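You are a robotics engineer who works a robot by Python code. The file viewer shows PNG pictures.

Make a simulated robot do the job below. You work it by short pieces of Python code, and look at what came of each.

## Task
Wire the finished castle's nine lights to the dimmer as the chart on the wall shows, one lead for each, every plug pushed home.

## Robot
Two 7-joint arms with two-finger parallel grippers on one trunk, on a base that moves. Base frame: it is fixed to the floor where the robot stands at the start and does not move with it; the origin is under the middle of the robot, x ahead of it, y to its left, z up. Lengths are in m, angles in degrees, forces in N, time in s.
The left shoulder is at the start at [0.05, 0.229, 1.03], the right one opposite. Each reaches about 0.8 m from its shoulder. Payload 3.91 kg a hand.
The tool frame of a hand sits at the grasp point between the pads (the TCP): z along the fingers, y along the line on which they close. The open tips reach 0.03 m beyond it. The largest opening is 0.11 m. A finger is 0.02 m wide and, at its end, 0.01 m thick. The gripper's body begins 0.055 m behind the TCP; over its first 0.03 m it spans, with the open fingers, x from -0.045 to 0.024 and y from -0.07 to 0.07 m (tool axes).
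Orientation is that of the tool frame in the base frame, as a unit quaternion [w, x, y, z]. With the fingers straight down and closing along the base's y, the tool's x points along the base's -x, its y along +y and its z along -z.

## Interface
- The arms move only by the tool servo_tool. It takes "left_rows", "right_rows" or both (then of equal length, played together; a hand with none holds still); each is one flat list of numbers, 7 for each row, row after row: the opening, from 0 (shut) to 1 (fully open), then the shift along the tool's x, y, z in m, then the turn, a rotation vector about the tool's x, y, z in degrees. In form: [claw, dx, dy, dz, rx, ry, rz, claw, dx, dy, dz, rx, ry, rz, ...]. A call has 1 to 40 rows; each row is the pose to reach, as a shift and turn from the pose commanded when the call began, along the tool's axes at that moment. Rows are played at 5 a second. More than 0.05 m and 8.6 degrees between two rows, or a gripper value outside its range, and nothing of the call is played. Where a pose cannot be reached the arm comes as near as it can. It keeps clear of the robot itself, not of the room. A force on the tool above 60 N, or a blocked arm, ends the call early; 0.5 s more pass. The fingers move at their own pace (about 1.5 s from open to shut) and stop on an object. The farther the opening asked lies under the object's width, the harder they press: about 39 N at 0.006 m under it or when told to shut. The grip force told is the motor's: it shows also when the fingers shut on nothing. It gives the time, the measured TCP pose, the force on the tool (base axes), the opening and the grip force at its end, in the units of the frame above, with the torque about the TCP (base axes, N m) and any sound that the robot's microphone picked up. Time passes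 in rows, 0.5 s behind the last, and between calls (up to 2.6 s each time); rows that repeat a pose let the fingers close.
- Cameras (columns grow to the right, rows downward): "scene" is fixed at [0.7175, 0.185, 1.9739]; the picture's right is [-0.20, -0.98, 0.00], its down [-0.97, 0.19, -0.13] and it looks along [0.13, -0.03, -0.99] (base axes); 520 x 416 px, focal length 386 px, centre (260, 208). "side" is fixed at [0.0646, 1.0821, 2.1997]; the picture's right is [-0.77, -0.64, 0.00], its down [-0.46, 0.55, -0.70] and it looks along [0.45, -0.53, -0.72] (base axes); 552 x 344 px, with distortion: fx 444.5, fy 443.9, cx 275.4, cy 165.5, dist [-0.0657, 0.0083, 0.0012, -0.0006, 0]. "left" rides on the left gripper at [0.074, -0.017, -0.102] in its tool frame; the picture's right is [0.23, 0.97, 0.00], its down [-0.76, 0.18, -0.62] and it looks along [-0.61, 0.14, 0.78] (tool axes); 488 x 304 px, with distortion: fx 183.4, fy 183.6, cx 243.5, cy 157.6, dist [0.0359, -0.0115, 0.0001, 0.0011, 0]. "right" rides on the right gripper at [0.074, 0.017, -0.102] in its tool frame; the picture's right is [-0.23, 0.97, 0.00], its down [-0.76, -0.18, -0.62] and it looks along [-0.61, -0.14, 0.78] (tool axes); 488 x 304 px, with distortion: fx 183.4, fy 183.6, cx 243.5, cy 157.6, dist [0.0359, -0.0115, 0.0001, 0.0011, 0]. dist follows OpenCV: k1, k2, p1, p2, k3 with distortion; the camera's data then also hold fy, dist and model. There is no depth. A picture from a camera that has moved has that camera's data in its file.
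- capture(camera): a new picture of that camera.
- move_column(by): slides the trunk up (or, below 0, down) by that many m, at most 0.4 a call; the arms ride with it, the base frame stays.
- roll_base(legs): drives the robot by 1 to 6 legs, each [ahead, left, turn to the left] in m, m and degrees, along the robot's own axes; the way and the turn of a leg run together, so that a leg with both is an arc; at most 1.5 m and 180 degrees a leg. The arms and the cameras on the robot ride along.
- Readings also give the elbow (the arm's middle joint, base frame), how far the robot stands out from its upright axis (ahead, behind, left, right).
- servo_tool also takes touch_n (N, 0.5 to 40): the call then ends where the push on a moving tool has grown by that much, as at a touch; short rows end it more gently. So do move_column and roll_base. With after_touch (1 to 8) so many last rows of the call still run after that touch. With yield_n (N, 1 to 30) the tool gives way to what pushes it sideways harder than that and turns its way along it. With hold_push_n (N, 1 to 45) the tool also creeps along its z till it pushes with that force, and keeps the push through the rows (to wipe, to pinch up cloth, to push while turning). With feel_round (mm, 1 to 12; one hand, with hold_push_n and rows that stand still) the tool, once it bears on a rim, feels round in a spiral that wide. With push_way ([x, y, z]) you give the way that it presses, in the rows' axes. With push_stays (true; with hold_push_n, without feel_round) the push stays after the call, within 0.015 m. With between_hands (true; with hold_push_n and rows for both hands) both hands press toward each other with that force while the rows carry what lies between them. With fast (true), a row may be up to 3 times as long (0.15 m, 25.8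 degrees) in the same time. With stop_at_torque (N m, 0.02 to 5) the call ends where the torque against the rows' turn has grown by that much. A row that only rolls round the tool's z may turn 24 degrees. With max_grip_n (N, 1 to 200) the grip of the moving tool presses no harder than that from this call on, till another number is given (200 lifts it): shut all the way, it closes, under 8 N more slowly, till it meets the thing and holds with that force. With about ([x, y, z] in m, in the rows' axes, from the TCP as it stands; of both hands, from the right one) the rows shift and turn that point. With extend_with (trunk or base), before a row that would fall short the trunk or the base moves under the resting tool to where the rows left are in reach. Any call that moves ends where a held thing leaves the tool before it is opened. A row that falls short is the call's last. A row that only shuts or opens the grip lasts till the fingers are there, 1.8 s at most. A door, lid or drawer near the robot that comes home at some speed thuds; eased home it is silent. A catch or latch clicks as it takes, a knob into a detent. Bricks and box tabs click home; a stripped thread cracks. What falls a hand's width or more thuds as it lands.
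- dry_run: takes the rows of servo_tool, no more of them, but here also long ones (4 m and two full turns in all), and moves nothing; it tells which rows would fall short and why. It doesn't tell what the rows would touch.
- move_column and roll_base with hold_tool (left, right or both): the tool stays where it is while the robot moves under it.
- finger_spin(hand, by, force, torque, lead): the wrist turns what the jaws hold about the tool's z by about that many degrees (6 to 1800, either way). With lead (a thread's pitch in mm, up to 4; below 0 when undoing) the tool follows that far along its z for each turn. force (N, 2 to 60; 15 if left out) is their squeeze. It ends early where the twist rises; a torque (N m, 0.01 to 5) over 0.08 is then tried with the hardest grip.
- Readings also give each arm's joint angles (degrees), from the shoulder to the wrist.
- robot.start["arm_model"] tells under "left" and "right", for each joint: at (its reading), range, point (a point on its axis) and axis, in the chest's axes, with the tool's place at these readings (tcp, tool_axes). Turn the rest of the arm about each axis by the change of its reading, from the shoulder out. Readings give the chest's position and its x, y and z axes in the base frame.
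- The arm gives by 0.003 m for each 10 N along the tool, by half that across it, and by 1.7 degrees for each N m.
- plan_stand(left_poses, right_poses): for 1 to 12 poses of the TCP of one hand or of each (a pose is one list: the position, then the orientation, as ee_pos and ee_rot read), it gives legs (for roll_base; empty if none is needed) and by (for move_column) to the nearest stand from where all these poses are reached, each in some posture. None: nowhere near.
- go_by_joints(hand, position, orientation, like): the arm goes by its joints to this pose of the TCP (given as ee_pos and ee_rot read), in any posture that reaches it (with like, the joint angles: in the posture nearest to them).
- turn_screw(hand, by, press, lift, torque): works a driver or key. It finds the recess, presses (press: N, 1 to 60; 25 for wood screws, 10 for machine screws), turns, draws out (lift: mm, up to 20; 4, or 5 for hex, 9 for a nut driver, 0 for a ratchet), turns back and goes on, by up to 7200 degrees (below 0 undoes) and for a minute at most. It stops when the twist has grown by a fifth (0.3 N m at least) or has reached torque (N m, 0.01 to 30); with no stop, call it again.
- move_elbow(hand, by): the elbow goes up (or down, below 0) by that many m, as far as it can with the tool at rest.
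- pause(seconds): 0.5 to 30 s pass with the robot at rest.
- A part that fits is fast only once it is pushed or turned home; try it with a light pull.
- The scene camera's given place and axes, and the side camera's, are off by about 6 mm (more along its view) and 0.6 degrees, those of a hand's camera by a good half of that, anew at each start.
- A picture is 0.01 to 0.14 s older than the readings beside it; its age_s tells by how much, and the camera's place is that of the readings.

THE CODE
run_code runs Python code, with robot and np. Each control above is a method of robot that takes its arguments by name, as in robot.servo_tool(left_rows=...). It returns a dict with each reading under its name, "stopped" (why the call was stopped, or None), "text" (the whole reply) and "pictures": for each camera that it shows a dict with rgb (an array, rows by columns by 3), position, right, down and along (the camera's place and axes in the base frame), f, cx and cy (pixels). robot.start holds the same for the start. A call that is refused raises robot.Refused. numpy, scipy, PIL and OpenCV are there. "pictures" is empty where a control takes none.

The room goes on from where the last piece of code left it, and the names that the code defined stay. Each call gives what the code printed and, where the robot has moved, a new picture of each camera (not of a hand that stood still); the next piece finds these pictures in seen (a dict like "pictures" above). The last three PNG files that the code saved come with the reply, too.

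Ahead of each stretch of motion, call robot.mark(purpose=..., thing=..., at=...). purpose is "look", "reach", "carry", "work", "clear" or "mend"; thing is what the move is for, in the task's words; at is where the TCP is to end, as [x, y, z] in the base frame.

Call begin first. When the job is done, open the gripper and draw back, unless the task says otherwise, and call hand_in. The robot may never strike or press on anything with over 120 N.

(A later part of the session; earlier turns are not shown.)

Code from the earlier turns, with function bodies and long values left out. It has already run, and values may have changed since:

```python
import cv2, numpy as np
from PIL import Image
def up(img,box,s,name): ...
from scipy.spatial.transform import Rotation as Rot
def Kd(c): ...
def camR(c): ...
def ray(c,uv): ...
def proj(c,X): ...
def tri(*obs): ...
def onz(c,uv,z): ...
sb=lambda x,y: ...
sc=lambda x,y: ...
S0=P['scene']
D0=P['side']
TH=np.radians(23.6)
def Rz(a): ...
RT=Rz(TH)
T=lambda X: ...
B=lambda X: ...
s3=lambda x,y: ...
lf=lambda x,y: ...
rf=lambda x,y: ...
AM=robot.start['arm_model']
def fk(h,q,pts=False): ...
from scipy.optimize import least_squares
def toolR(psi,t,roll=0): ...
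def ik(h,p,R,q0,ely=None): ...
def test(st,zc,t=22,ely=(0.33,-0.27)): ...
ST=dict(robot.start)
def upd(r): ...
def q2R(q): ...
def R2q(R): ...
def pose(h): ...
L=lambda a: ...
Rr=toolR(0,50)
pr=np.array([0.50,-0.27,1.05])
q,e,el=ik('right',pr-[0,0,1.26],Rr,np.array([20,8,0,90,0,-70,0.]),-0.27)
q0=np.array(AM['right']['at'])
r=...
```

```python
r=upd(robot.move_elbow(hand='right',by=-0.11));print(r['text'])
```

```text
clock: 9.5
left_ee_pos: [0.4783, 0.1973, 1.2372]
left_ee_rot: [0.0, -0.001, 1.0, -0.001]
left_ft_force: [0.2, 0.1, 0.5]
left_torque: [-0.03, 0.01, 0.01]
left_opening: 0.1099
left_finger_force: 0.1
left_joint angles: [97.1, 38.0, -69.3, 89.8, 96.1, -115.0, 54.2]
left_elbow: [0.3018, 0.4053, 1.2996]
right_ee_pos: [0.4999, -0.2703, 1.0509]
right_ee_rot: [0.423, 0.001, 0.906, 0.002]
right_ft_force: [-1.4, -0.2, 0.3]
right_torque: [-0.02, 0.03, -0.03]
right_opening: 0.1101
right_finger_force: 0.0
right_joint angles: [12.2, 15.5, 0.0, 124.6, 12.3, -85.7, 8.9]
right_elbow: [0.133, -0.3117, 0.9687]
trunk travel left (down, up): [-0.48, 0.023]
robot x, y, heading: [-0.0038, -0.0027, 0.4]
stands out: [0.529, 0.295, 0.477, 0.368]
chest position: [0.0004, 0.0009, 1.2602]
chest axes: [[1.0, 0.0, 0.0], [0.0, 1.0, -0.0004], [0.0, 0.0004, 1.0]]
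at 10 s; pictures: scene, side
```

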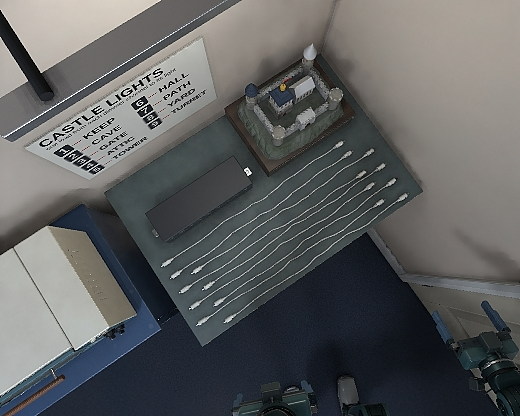

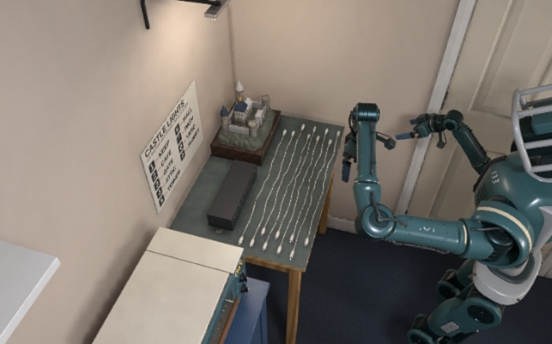

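```python
x,y,hd=ST['robot x, y, heading']
tg=B([0.315,-0.115,0]);dth=TH-np.radians(hd)
d=(Rz(-np.radians(hd))@(tg-[x,y,0]))[:2]
V=np.array([[np.sin(dth),-(1-np.cos(dth))],[1-np.cos(dth),np.sin(dth)]])/dth
al=np.linalg.solve(V,d);print(d,al)
robot.mark(purpose="look",thing="sockets of the castle and the dimmer",at=L(B([0.815,-0.385,1.05])))
r=upd(robot.roll_base(legs=[[float(al[0]),float(al[1]),float(np.degrees(dth))]]));print(r['text'])
print(T(ST['chest position']),pose('left'),pose('right'))
```

```text
[0.3386 0.0211] [ 0.3383 -0.0478]
clock: 11.6
left_ee_pos: [0.6996, 0.3935, 1.2368]
left_ee_rot: [-0.002, -0.203, 0.979, 0.0]
left_ft_force: [0.7, 0.2, -0.2]
left_torque: [0.01, 0.02, -0.04]
left_opening: 0.1099
left_finger_force: 0.1
left_joint angles: [97.1, 38.0, -69.3, 89.7, 96.1, -115.0, 54.2]
left_elbow: [0.4555, 0.5148, 1.3012]
right_ee_pos: [0.9041, -0.0263, 1.0498]
right_ee_rot: [0.414, -0.182, 0.888, 0.086]
right_ft_force: [1.6, 0.2, 0.4]
right_torque: [-0.04, 0.03, -0.02]
right_opening: 0.1101
right_finger_force: 0.2
right_joint angles: [12.3, 15.7, -0.3, 124.6, 12.2, -85.8, 9.2]
right_elbow: [0.5831, -0.2111, 0.9716]
trunk travel left (down, up): [-0.48, 0.023]
robot x, y, heading: [0.3368, 0.0235, 23.0]
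stands out: [0.531, 0.295, 0.476, 0.369]
chest position: [0.3384, 0.0233, 1.26]
chest axes: [[0.9181, 0.3963, -0.002], [-0.3963, 0.9181, -0.0002], [0.0018, 0.001, 1.0]]
[ 0.3194 -0.1141  1.26  ] (array([0.7986, 0.0805, 1.2368]), array([[-1.    ,  0.003 , -0.0039],
       [ 0.003 ,  1.    ,  0.0008],
       [ 0.0039,  0.0008, -1.    ]])) (array([ 0.818 , -0.3861,  1.0498]), array([[-0.6426,  0.0066,  0.7662],
       [ 0.0058,  1.    , -0.0038],
       [-0.7662,  0.002 , -0.6426]]))
at 12 s; pictures: scene, right, left, side
```

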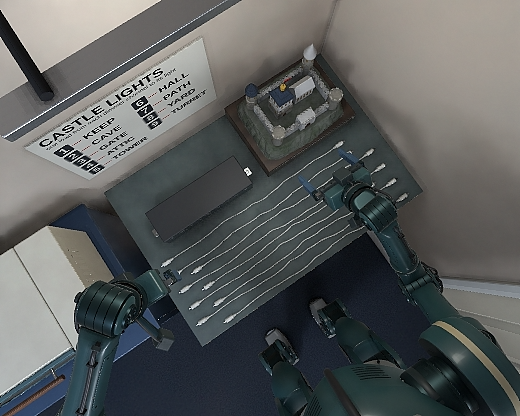

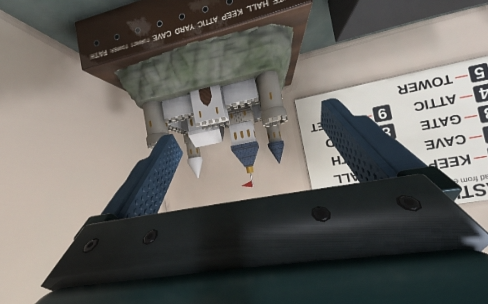

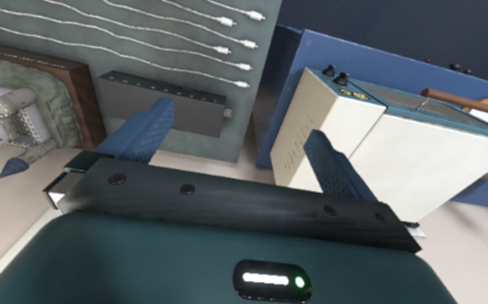

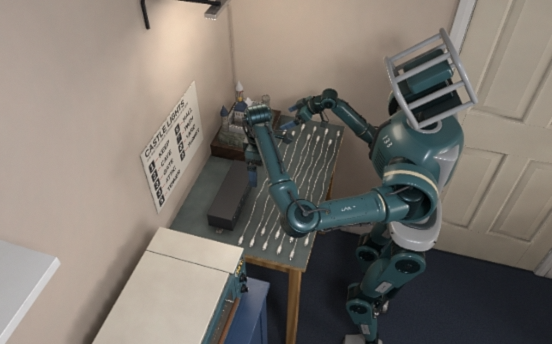

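```python
PIC={'left':[],'right':[]}
def keep(h,c,tag=''):
    c=dict(c);c['p'],c['R']=pose(h);c['tag']=tag;c['open']=ST[h+'_opening'];PIC[h].append(c);return c
def snap(h,tag=''):
    r=robot.capture(camera=h)
    if h+'_ee_pos' in r: upd(r)
    return keep(h,r['pictures'][h],tag)
cl=keep('left',seen['left'],'arrive');cr=keep('right',seen['right'],'arrive')
def flip(c): return np.ascontiguousarray(c['rgb'][::-1,::-1])
up(flip(cr),(150,100,440,304),5,'a.png')
up(flip(cl),(180,130,488,304),5,'b.png')
r=robot.capture(camera='right');print(r.keys(),r['text'])
for h,c in [('left',cl),('right',cr)]:
    print(c['R'].T@(T(c['position'])-c['p']));print(c['R'].T@RT.T@camR(c).T)
```

```text
dict_keys(['stopped', 'text', 'taken', 'pictures']) taken
[ 0.0743 -0.017  -0.1026]
[[ 0.2248 -0.7614 -0.608 ]
 [ 0.9744  0.1765  0.1391]
 [ 0.0015 -0.6237  0.7816]]
[ 0.0738  0.0172 -0.1003]
[[-0.2267 -0.7617 -0.6069]
 [ 0.9739 -0.177  -0.1418]
 [ 0.0006 -0.6232  0.7821]]
at 12 s; pictures: a.png, b.png
```

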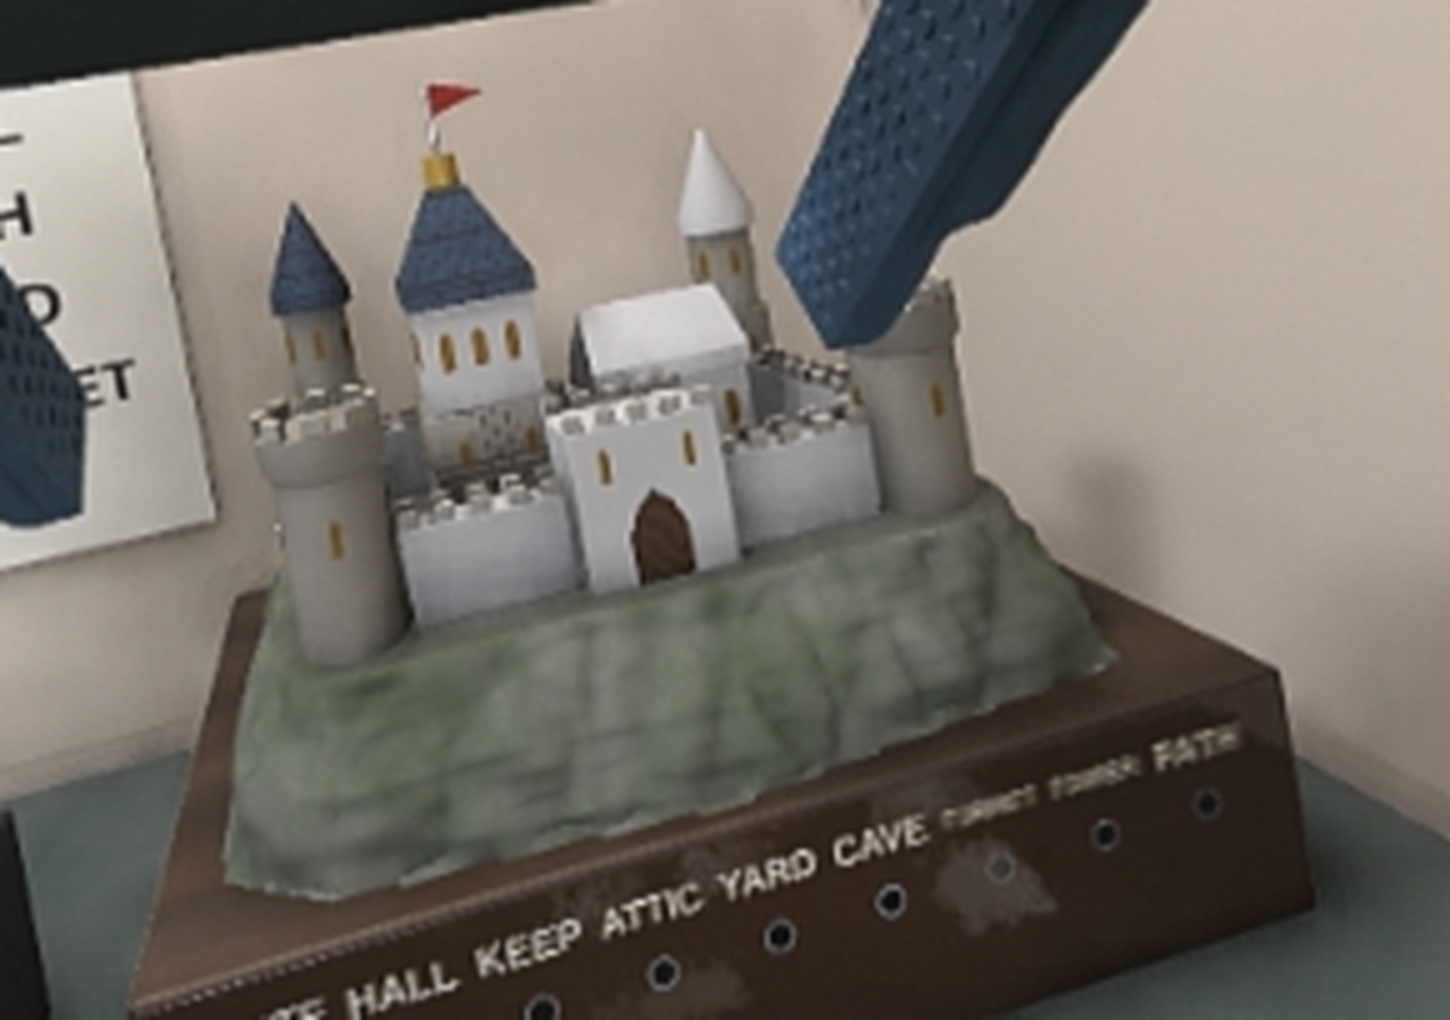

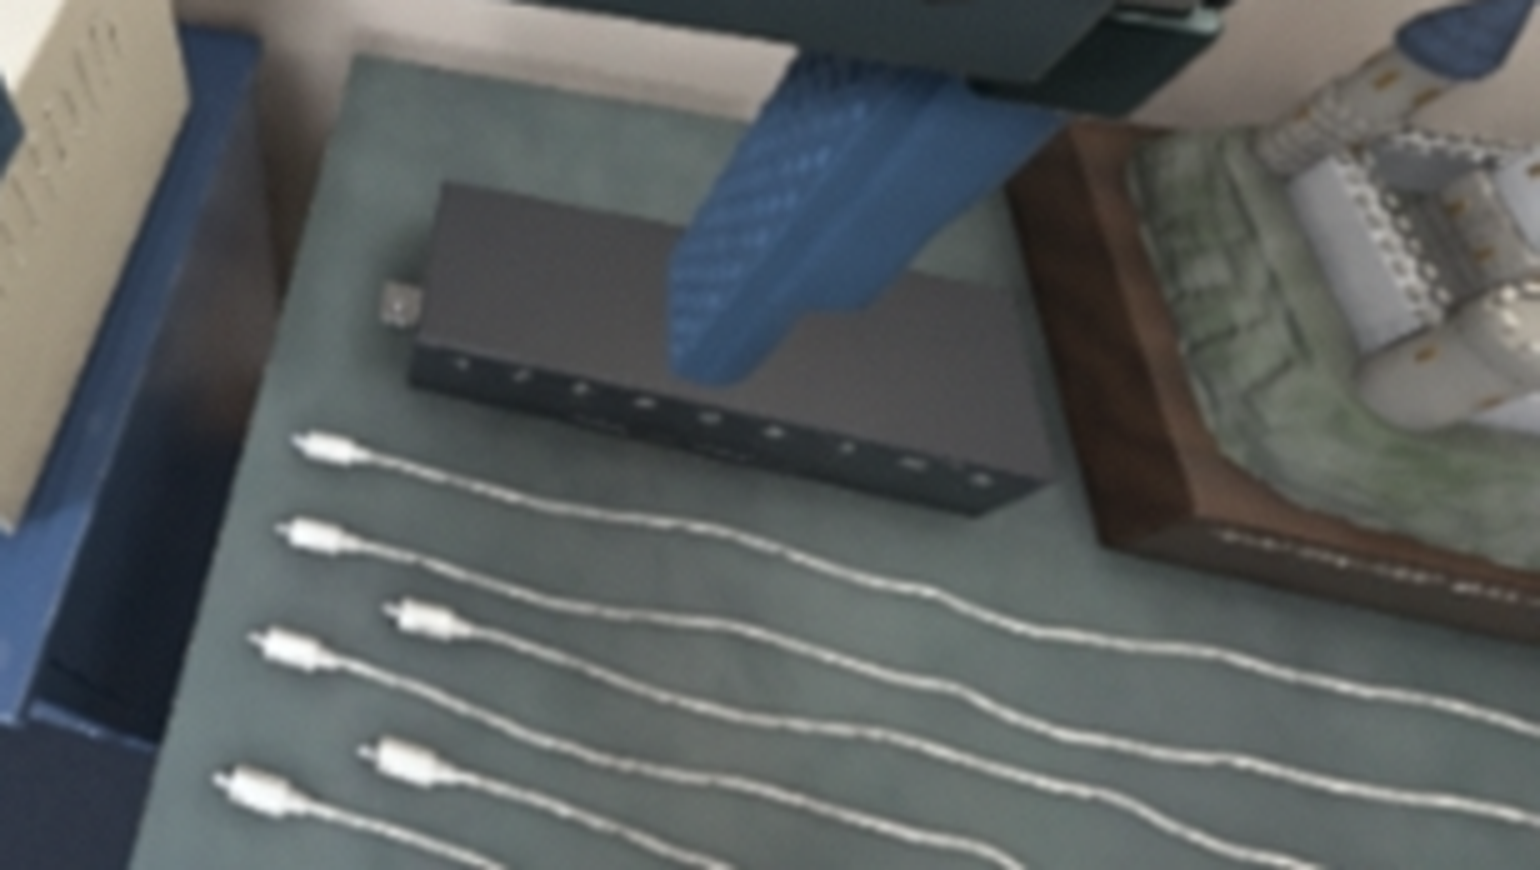

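```python
from scipy.ndimage import gaussian_filter1d
from scipy.spatial.transform import Slerp
CLAW={'left':1.0,'right':1.0}
def dense(h,wps,step,wstep,smooth):
    p0,R0=pose(h);ps=[p0];Rs=[R0];cs=[CLAW[h]]
    for w in wps:
        ps.append(np.array(w[0],float));Rs.append(Rs[-1] if w[1] is None else w[1]);cs.append(cs[-1] if len(w)<3 or w[2] is None else w[2]/0.11)
    s=[0.]
    for i in range(1,len(ps)):
        st=wps[i-1][3] if len(wps[i-1])>3 else step
        a=np.degrees(np.linalg.norm(Rot.from_matrix(Rs[i]@Rs[i-1].T).as_rotvec()))
        s.append(s[-1]+max(np.linalg.norm(ps[i]-ps[i-1])/st,a/wstep,0.3))
    s=np.array(s);pad=2.2*smooth
    ss=np.arange(-pad*2,s[-1]+pad*2,0.02);sc_=np.clip(ss,0,s[-1])
    Pp=np.column_stack([np.interp(sc_,s,np.array(ps)[:,k]) for k in range(3)])
    rv=(Rot.from_matrix(R0).inv()*Slerp(s,Rot.from_matrix(np.array(Rs)))(sc_)).as_rotvec(degrees=True)
    A=np.column_stack([np.interp(sc_,s,cs),(Pp-p0)@R0,rv]);end=A[-1].copy()
    if smooth>0:A=gaussian_filter1d(A,smooth/0.02,axis=0,mode='nearest')
    return ss,A,s[-1],end
def rows_for(left=None,right=None,step=0.035,wstep=7.5,smooth=0.7):
    D={h:dense(h,w,step,wstep,smooth) for h,w in [('left',left),('right',right)] if w}
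    n=int(np.ceil(max(d[2] for d in D.values())+2*smooth));out={}
    for h,(ss,A,S,end) in D.items():
        tt=np.linspace(-smooth,S+smooth,n+1)[1:]
        M=np.column_stack([np.interp(tt,ss,A[:,k]) for k in range(7)]);M[-1]=end
        M[:,0]=np.clip(M[:,0],0,1);out[h]=M
    return out
def brief(r):
    s='t=%s stopped=%s'%(r.get('clock'),r.get('stopped'))
    for h in ['left','right']:
        if h+'_ee_pos' in r:
            s+='\n %s p=%s F=%s open=%s grip=%s elbow=%s q=%s'%(h,T(r[h+'_ee_pos']),np.round(T(r[h+'_ft_force']),1),r[h+'_opening'],r[h+'_finger_force'],np.round(T(r[h+'_elbow']),2),np.round(r[h+'_joint angles']))
    known=['stopped','text','clock','pictures','trunk travel left (down, up)','robot x, y, heading','stands out','chest position','chest axes']
    ex={k:v for k,v in r.items() if k not in known and not any(k==h+'_'+z for h in ['left','right'] for z in ['ee_pos','ee_rot','ft_force','torque','opening','finger_force','joint angles','elbow'])}
    if ex:s+='\n '+str(ex)
    print(s)
def play(rows,quiet=False,**kw):
    r=upd(robot.servo_tool(**{h+'_rows':L(np.array(M).ravel()) for h,M in rows.items()},**kw))
    for h,M in rows.items():CLAW[h]=float(np.array(M)[-1][0])
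    if not quiet:brief(r)
    return r
def dry(rows): return robot.dry_run(**{h+'_rows':L(np.array(M).ravel()) for h,M in rows.items()})['text']
def go(left=None,right=None,step=0.035,wstep=7.5,smooth=0.7,check=True,quiet=False,**kw):
    rows=rows_for(left,right,step,wstep,smooth)
    if check:
        t=dry(rows)
        if 'every row is in reach' not in t: print('DRY:',t);raise RuntimeError('dry')
    return play(rows,quiet,**kw)
pl=[0.862,-0.065,0.948];pr=[0.862,-0.435,0.948]
robot.mark(purpose="look",thing="sockets of the castle and the dimmer",at=L(B(pl)))
r=go(left=[(pl,toolR(0,50),0.026)],right=[(pr,toolR(0,50),0.026)],step=0.03)
print(r['pictures'].keys())
cl=snap('left','look');cr=snap('right','look')
up(flip(cl),(20,130,470,304),4,'a.png');up(flip(cr),(20,130,470,304),4,'b.png')
```

```text
t=14.6 stopped=None
 left p=[ 0.8593 -0.0669  0.9505] F=[ 0.3 -0.   0.2] open=0.0262 grip=0.1 elbow=[0.65 0.21 1.16] q=[  71.   22. -102.   97.   17.  -72.   96.]
 right p=[ 0.8608 -0.4366  0.9486] F=[-0.3 -1.3 -0.1] open=0.0264 grip=0.1 elbow=[ 0.43 -0.44  0.97] q=[  9.  18.   2. 104.  17. -63.   2.]
 {"left joints allow a turn about the tool's z of": [310.0, -140.0], "right joints allow a turn about the tool's z of": [70.0, -290.0]}
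dict_keys([])
at 15 s; pictures: scene, right, left, side, a.png, b.png
```

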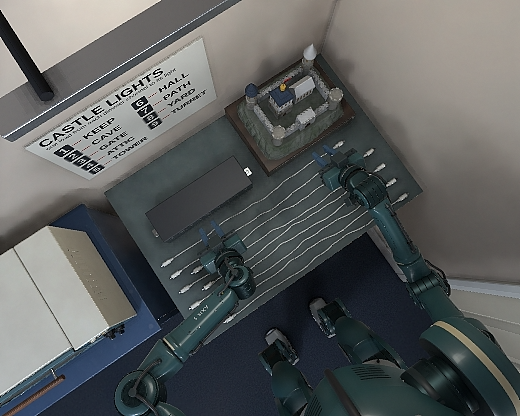

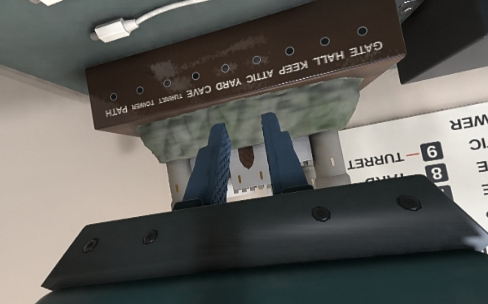

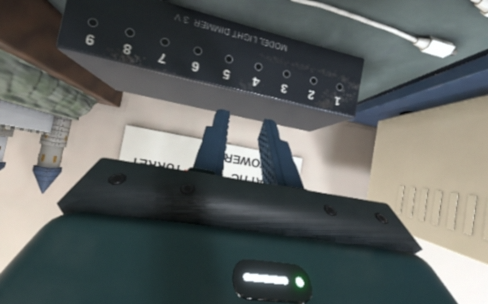

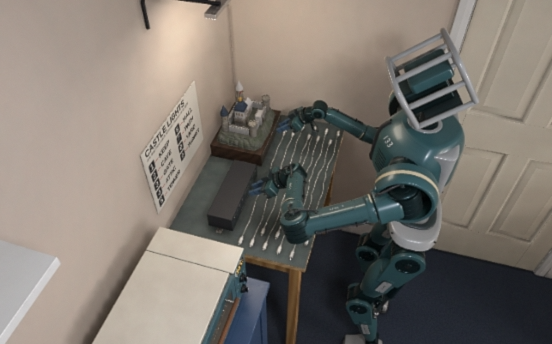

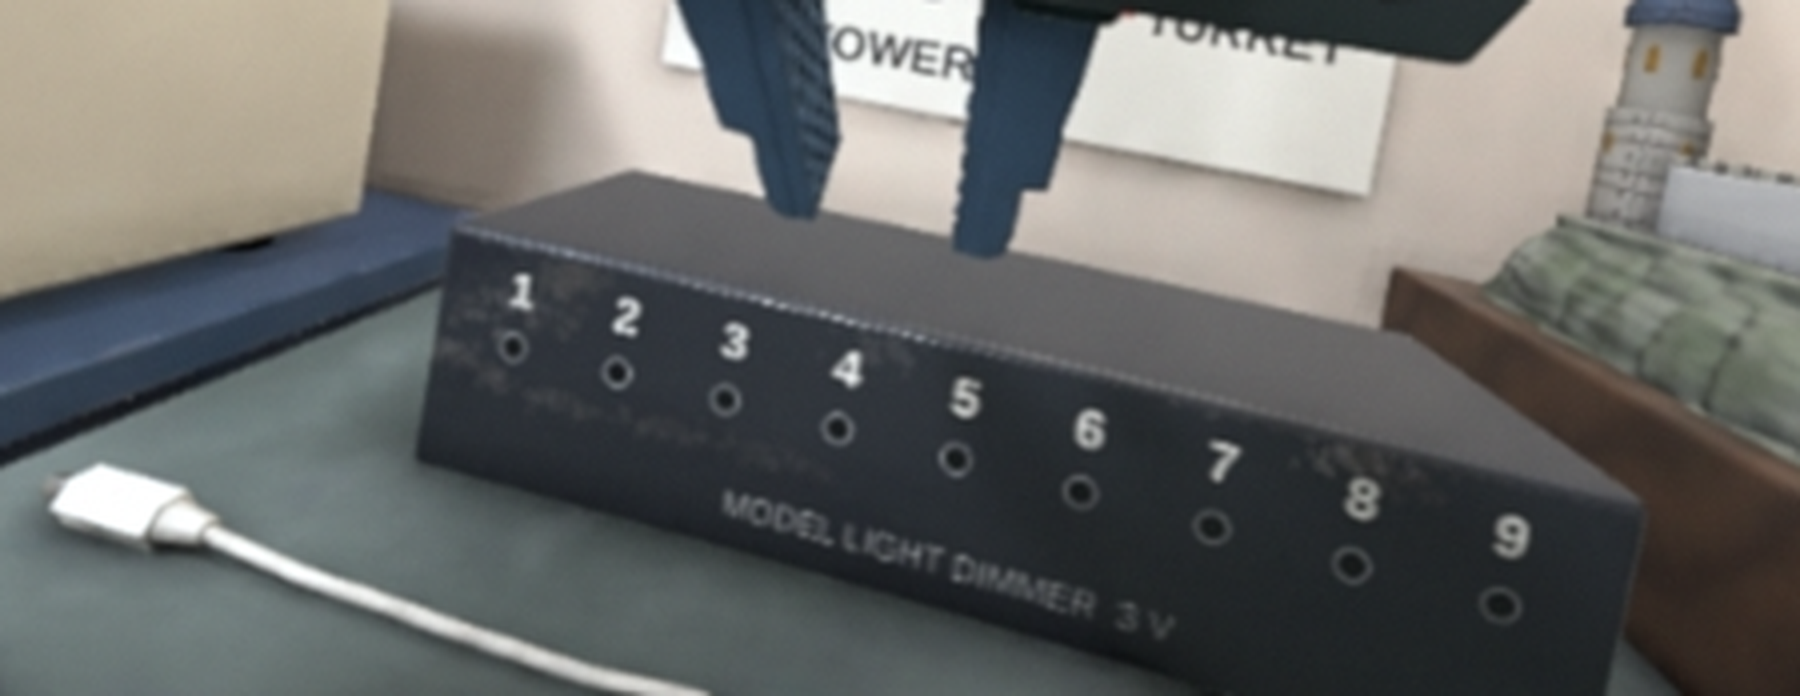

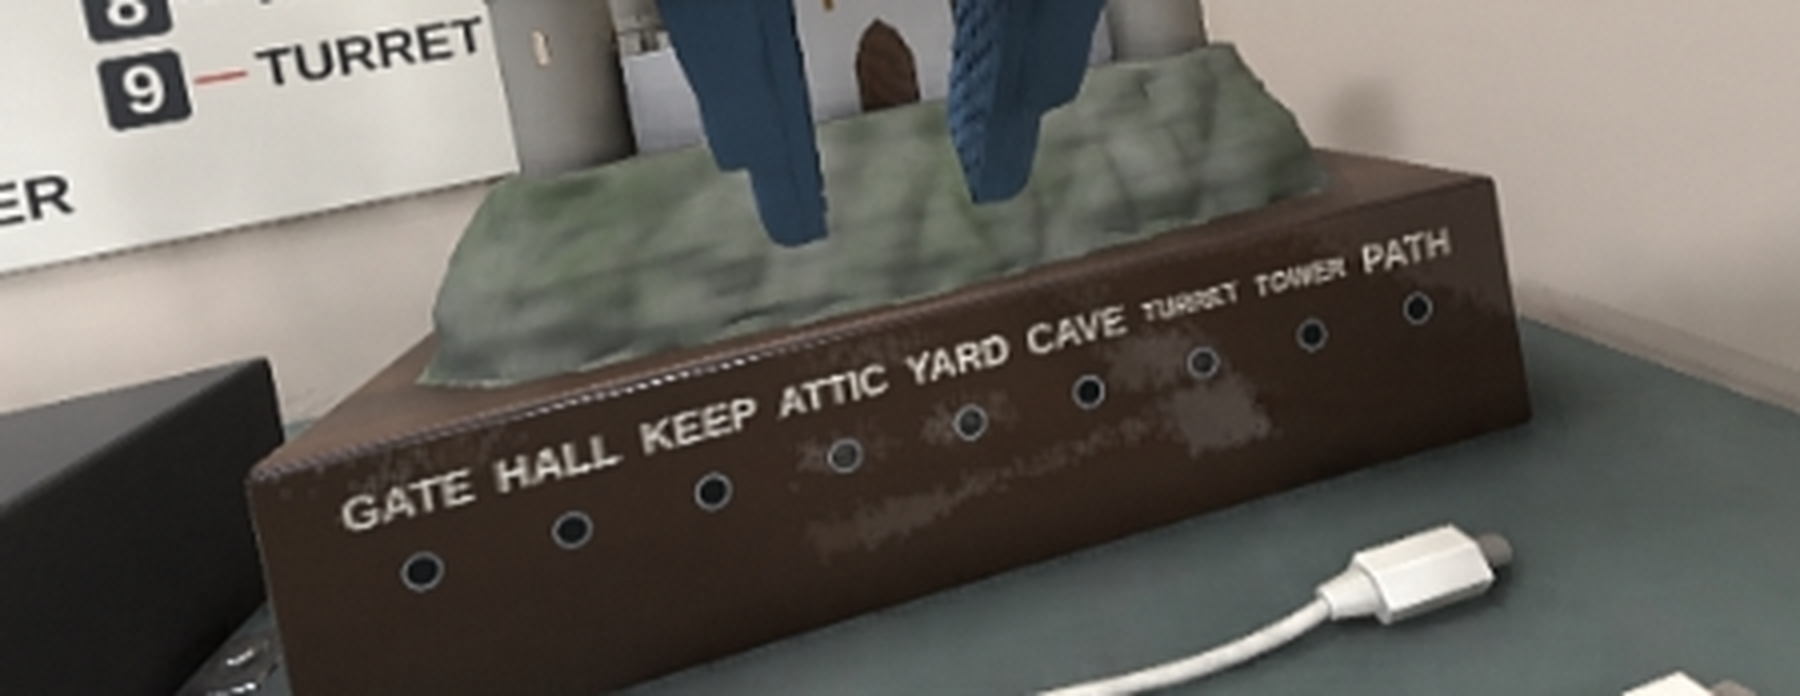

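```python
def crop(c,box,s,fl=True,grid=10):
    img=flip(c) if fl else c['rgb'];x0,y0,x1,y1=box
    im=np.array(Image.fromarray(img[y0:y1,x0:x1]).resize(((x1-x0)*s,(y1-y0)*s),Image.BICUBIC))
    return im
def gam(im,g=0.6): return (255*(im/255.)**g).astype(np.uint8)
def save(im,n): Image.fromarray(im).save(n)
A=np.hstack([gam(crop(cr,(180,120,300,200),8)),gam(crop(cl,(180,120,300,200),8))])
save(A,'a.png')
a0=PIC['right'][0];l0=PIC['left'][0]
A=np.vstack([np.hstack([gam(crop(a0,(110,130,190,215),8)),gam(crop(a0,(290,100,370,185),8))]),np.hstack([gam(crop(l0,(120,100,200,185),8)),gam(crop(l0,(300,130,380,215),8))])])
save(A,'b.png')
save(np.hstack([crop(cr,(340,250,410,304),12),crop(cl,(20,230,90,284),12)]),'c.png')
for h,c in [('left',cl),('right',cr)]:
    print(c['R'].T@(T(c['position'])-c['p']));print(c['R'].T@RT.T@camR(c).T)
```

```text
[ 0.0729 -0.0161 -0.1014]
[[ 0.2279 -0.7621 -0.606 ]
 [ 0.9736  0.1776  0.1428]
 [-0.0012 -0.6226  0.7826]]
[ 0.0735  0.0181 -0.1019]
[[-0.2251 -0.7622 -0.607 ]
 [ 0.9742 -0.1769 -0.1391]
 [-0.0013 -0.6228  0.7824]]
at 15 s; pictures: a.png, b.png, c.png
```

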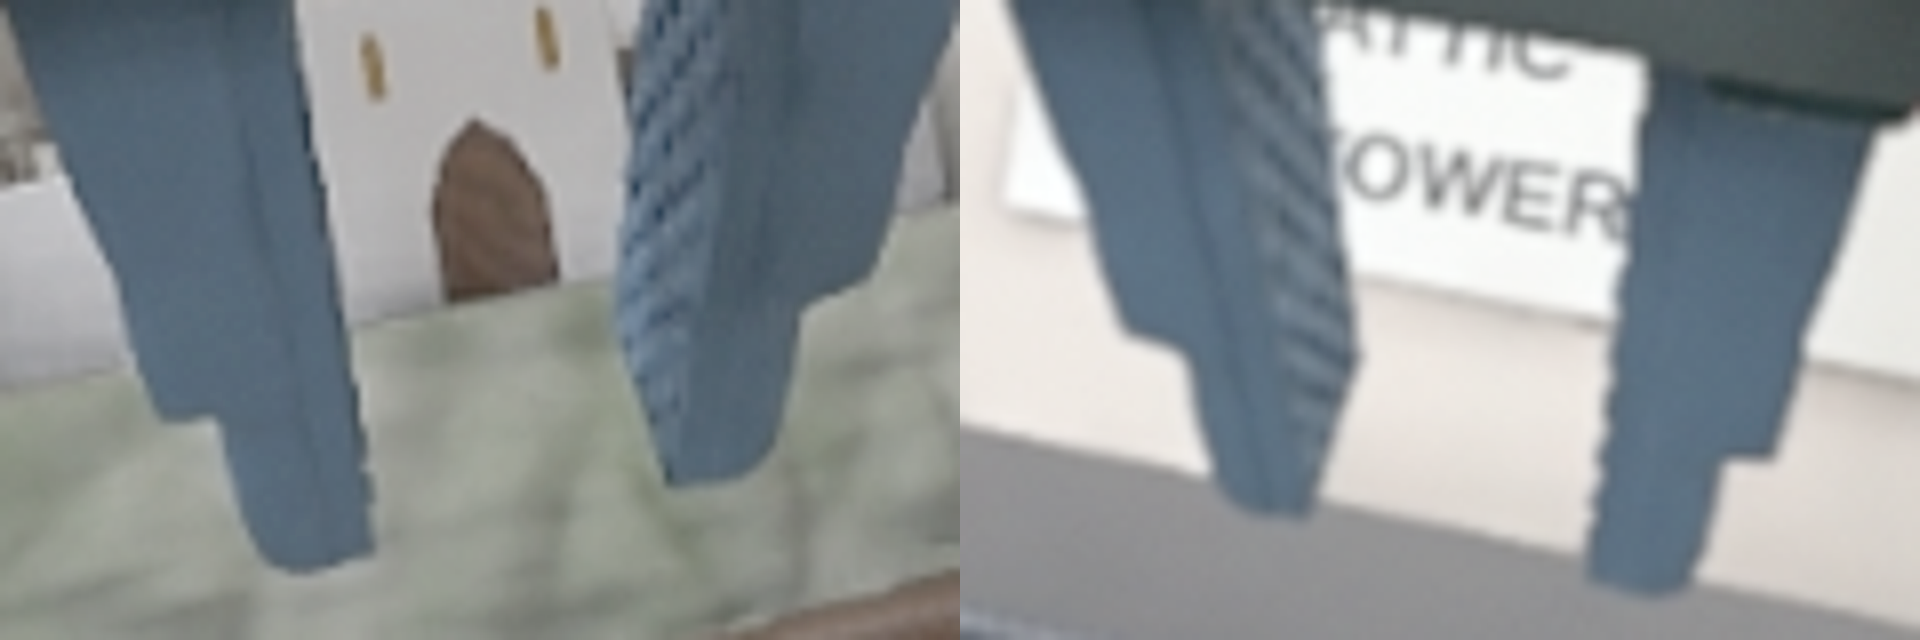

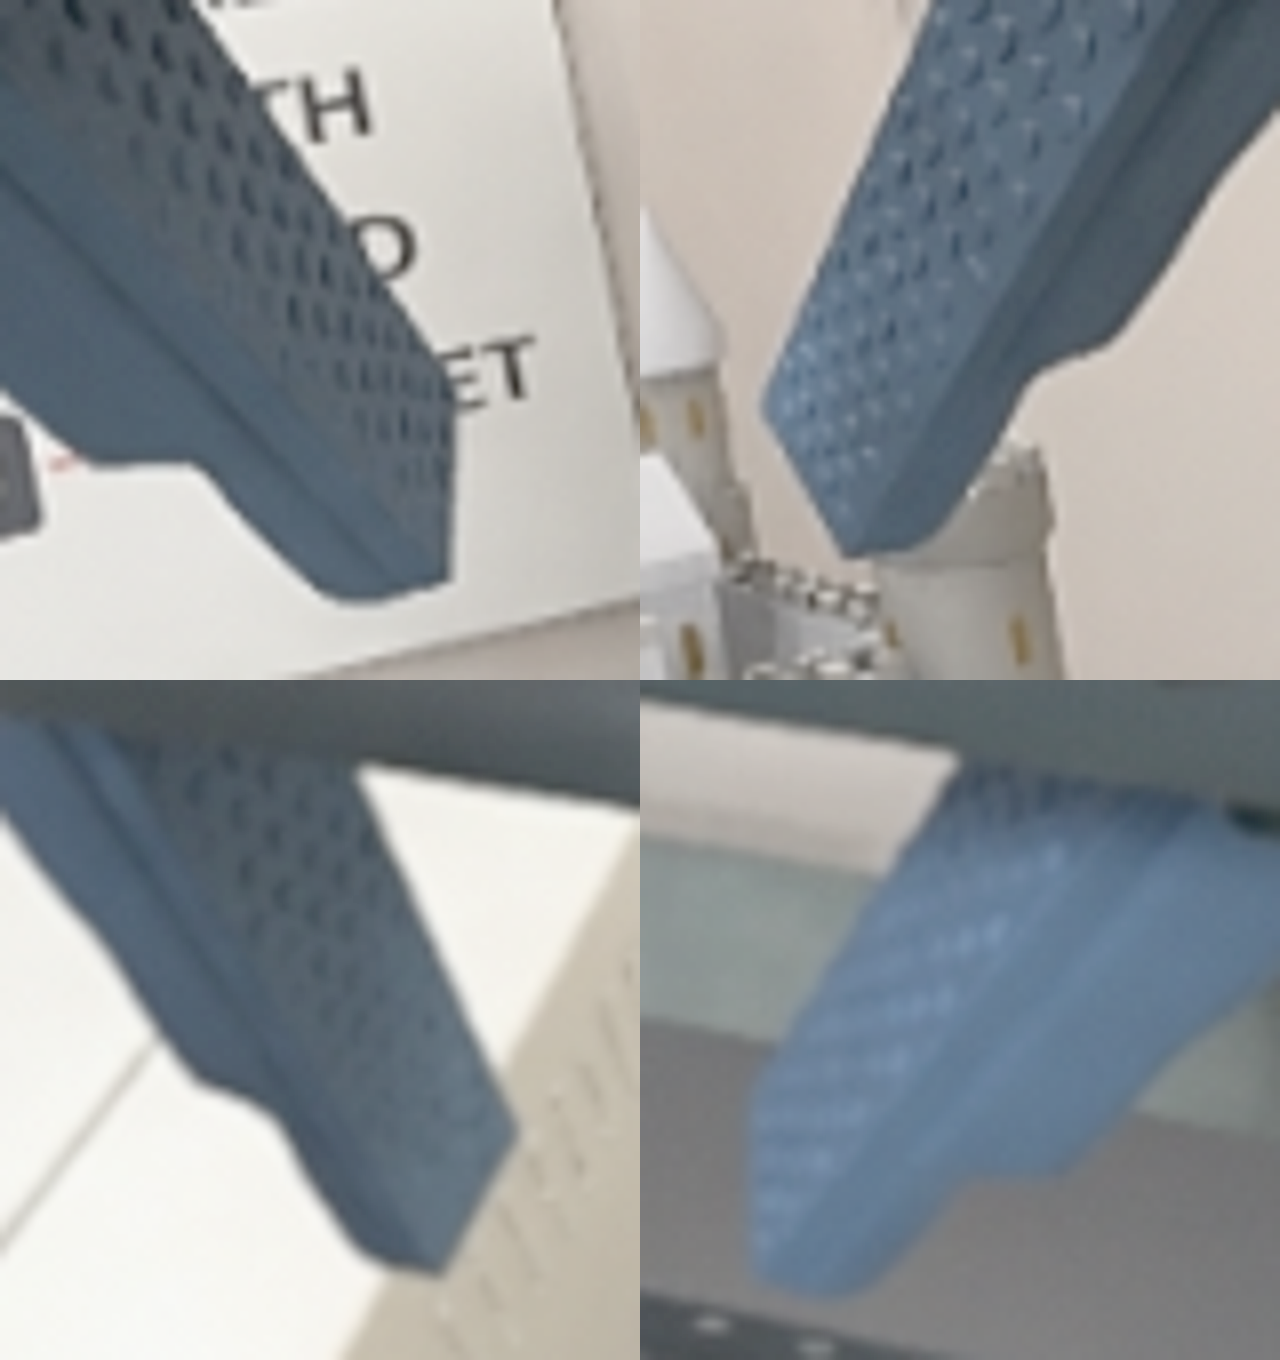

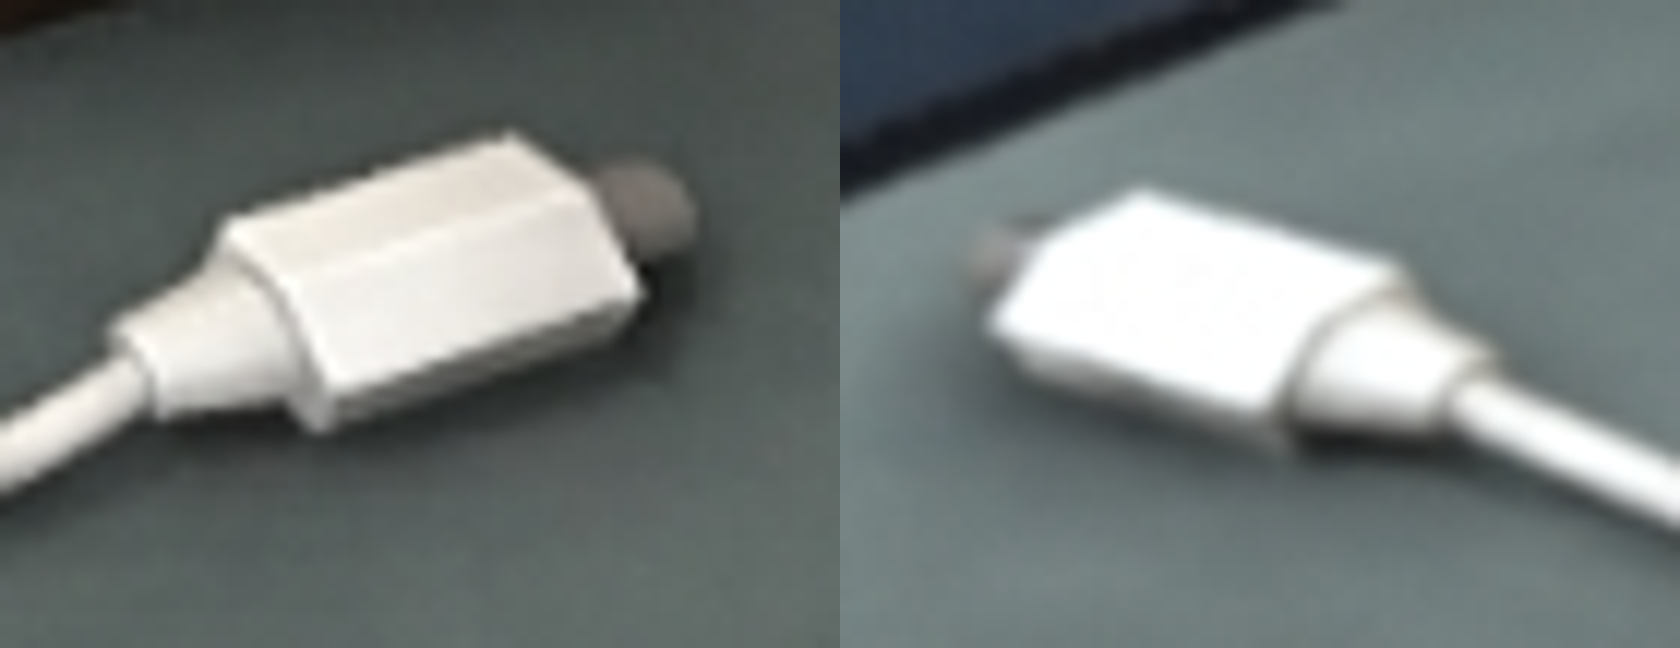

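```python
def mount(h):
    s=1 if h=='left' else -1
    a=np.array([-0.607,s*0.141,0.782]);a/=np.linalg.norm(a)
    r_=np.array([s*0.2263,0.9741,0]);r_-=a*(r_@a);r_/=np.linalg.norm(r_)
    return np.array([0.0738,-s*0.0172,-0.1016]),np.column_stack([r_,np.cross(a,r_),a])
def orth(M): U,_,Vt=np.linalg.svd(M);return U@Vt
def toolpose(h,c):
    mp,mR=mount(h);Rc=orth(RT.T@camR(c).T);R=Rc@mR.T
    return T(c['position'])-R@mp,R
def keep(h,c,tag=''):
    c=dict(c);c['h']=h;c['p'],c['R']=toolpose(h,c);c['tag']=tag;c['open']=ST[h+'_opening'];PIC[h].append(c);return c
for h in PIC:
    for c in PIC[h]:
        c['h']=h;p,R=toolpose(h,c);print(h,c['tag'],p-c['p'],Rot.from_matrix(R@c['R'].T).as_rotvec(degrees=True));c['p'],c['R']=p,R
for i in range(2):
    c=robot.capture(camera='left')['pictures']['left'];print(c['position'],c['along'],cl['position'])
S0['h']='scene';D0['h']='side'
CAL={k:np.zeros(6) for k in ['left','right','scene','side']}
def campose(c,cal=None,tool=False):
    cal=CAL if cal is None else cal;h=c['h'];d=cal[h];dR=Rot.from_rotvec(d[3:]).as_matrix()
    if h in('left','right'):
        mp,mR=mount(h);mp=mp+d[:3];mR=dR@mR
        return (mp,mR) if tool else (c['p']+c['R']@mp,c['R']@mR)
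    return T(c['position'])+d[:3],dR@orth(RT.T@camR(c).T)
def pj(c,X,cal=None,tool=False):
    o,R=campose(c,cal,tool);Xc=(np.array(X,float).reshape(-1,3)-o)@R
    K,d=Kd(c);x=Xc[:,0]/Xc[:,2];y=Xc[:,1]/Xc[:,2];r2=x*x+y*y;k=1+d[0]*r2+d[1]*r2*r2
    xd=x*k+2*d[2]*x*y+d[3]*(r2+2*x*x);yd=y*k+d[2]*(r2+2*y*y)+2*d[3]*x*y
    return np.column_stack([K[0,0]*xd+K[0,2],K[1,1]*yd+K[1,2]])
def ry(c,uv,tool=False):
    K,d=Kd(c);n=cv2.undistortPointsIter(np.array(uv,float).reshape(1,1,2),K,d,None,None,(3,50,1e-9)).ravel() if hasattr(cv2,'undistortPointsIter') else cv2.undistortPoints(np.array(uv,float).reshape(1,1,2),K,d).ravel()
    o,R=campose(c,None,tool);v=R@[n[0],n[1],1.];return o,v/np.linalg.norm(v)
def hit(c,uv,ax,val,tool=False):
    o,v=ry(c,uv,tool);return o+v*(val-o[ax])/v[ax]
def fx(x0,y0,s): return lambda x,y:np.array([487-(x0+x/s-.5),303-(y0+y/s-.5)])
f4=fx(20,130,4);f5=fx(150,100,5)
Cr=[f4(*a) for a in [(421,571),(572,529),(713,491),(845,455),(970,422),(1089,391),(1203,361),(1312,334),(1417,308)]]
Dl=[f4(*a) for a in [(512,347),(617,372),(725,399),(838,428),(956,459),(1080,492),(1212,527),(1352,565),(1500,605)]]
Ca=[f5(*a) for a in [(541,1010),(664,972),(779,935),(891,901),(1001,867),(1105,834),(1207,803)]]
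def tr(*obs):
    A=np.zeros((3,3));b=np.zeros(3);rs=[]
    for c,uv in obs:
        o,v=ry(c,uv);M=np.eye(3)-np.outer(v,v);A+=M;b+=M@o;rs.append((o,M))
    X=np.linalg.solve(A,b);return X,[round(float(np.linalg.norm(M@(X-o))),4) for o,M in rs]
for i in range(7):print(tr((cr,Cr[i+2]),(a0,Ca[i])))
for i in range(9):print(hit(cl,Dl[i],0,0.92),hit(cr,Cr[i],0,0.92))
```

```text
left arrive [-0.0003  0.      0.0011] [-0.0721 -0.0556 -0.09  ]
left look [0.0007 0.0014 0.0004] [-0.0353  0.0587  0.1046]
right arrive [ 0.001  -0.0001 -0.0009] [ 0.0002  0.0072 -0.0442]
right look [-0.      0.0012  0.0004] [-0.0038  0.0172  0.1084]
[0.7063 0.2184 0.9597] [ 0.8506  0.5245 -0.038 ] [0.7063 0.2184 0.9597]
[0.7063 0.2184 0.9597] [ 0.8506  0.5245 -0.038 ] [0.7063 0.2184 0.9597]
(array([ 0.9111, -0.3843,  0.8615]), [0.0003, 0.0003])
(array([ 0.9098, -0.4154,  0.8624]), [0.0003, 0.0003])
(array([ 0.9108, -0.4463,  0.8618]), [0.0001, 0.0001])
(array([ 0.9104, -0.4771,  0.8621]), [0.0001, 0.0001])
(array([ 0.9093, -0.5077,  0.8631]), [0.0, 0.0])
(array([ 0.91  , -0.5389,  0.8627]), [0.0001, 0.0001])
(array([ 0.9098, -0.5697,  0.8629]), [0.0, 0.0])
[0.92   0.0345 0.8574] [ 0.92   -0.3168  0.8562]
[0.92   0.0036 0.8576] [ 0.92   -0.3497  0.8564]
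[ 0.92   -0.0271  0.8576] [ 0.92   -0.3824  0.8564]
[ 0.92   -0.058   0.8575] [ 0.92   -0.415   0.8566]
[ 0.92   -0.0889  0.8574] [ 0.92   -0.4477  0.8567]
[ 0.92   -0.1198  0.8573] [ 0.92   -0.4805  0.8569]
[ 0.92   -0.1508  0.8574] [ 0.92   -0.5133  0.8572]
[ 0.92   -0.182   0.8573] [ 0.92   -0.5459  0.8573]
[ 0.92   -0.2131  0.8572] [ 0.92   -0.5786  0.8573]
at 15 s; pictures: none, as the robot has not moved
```

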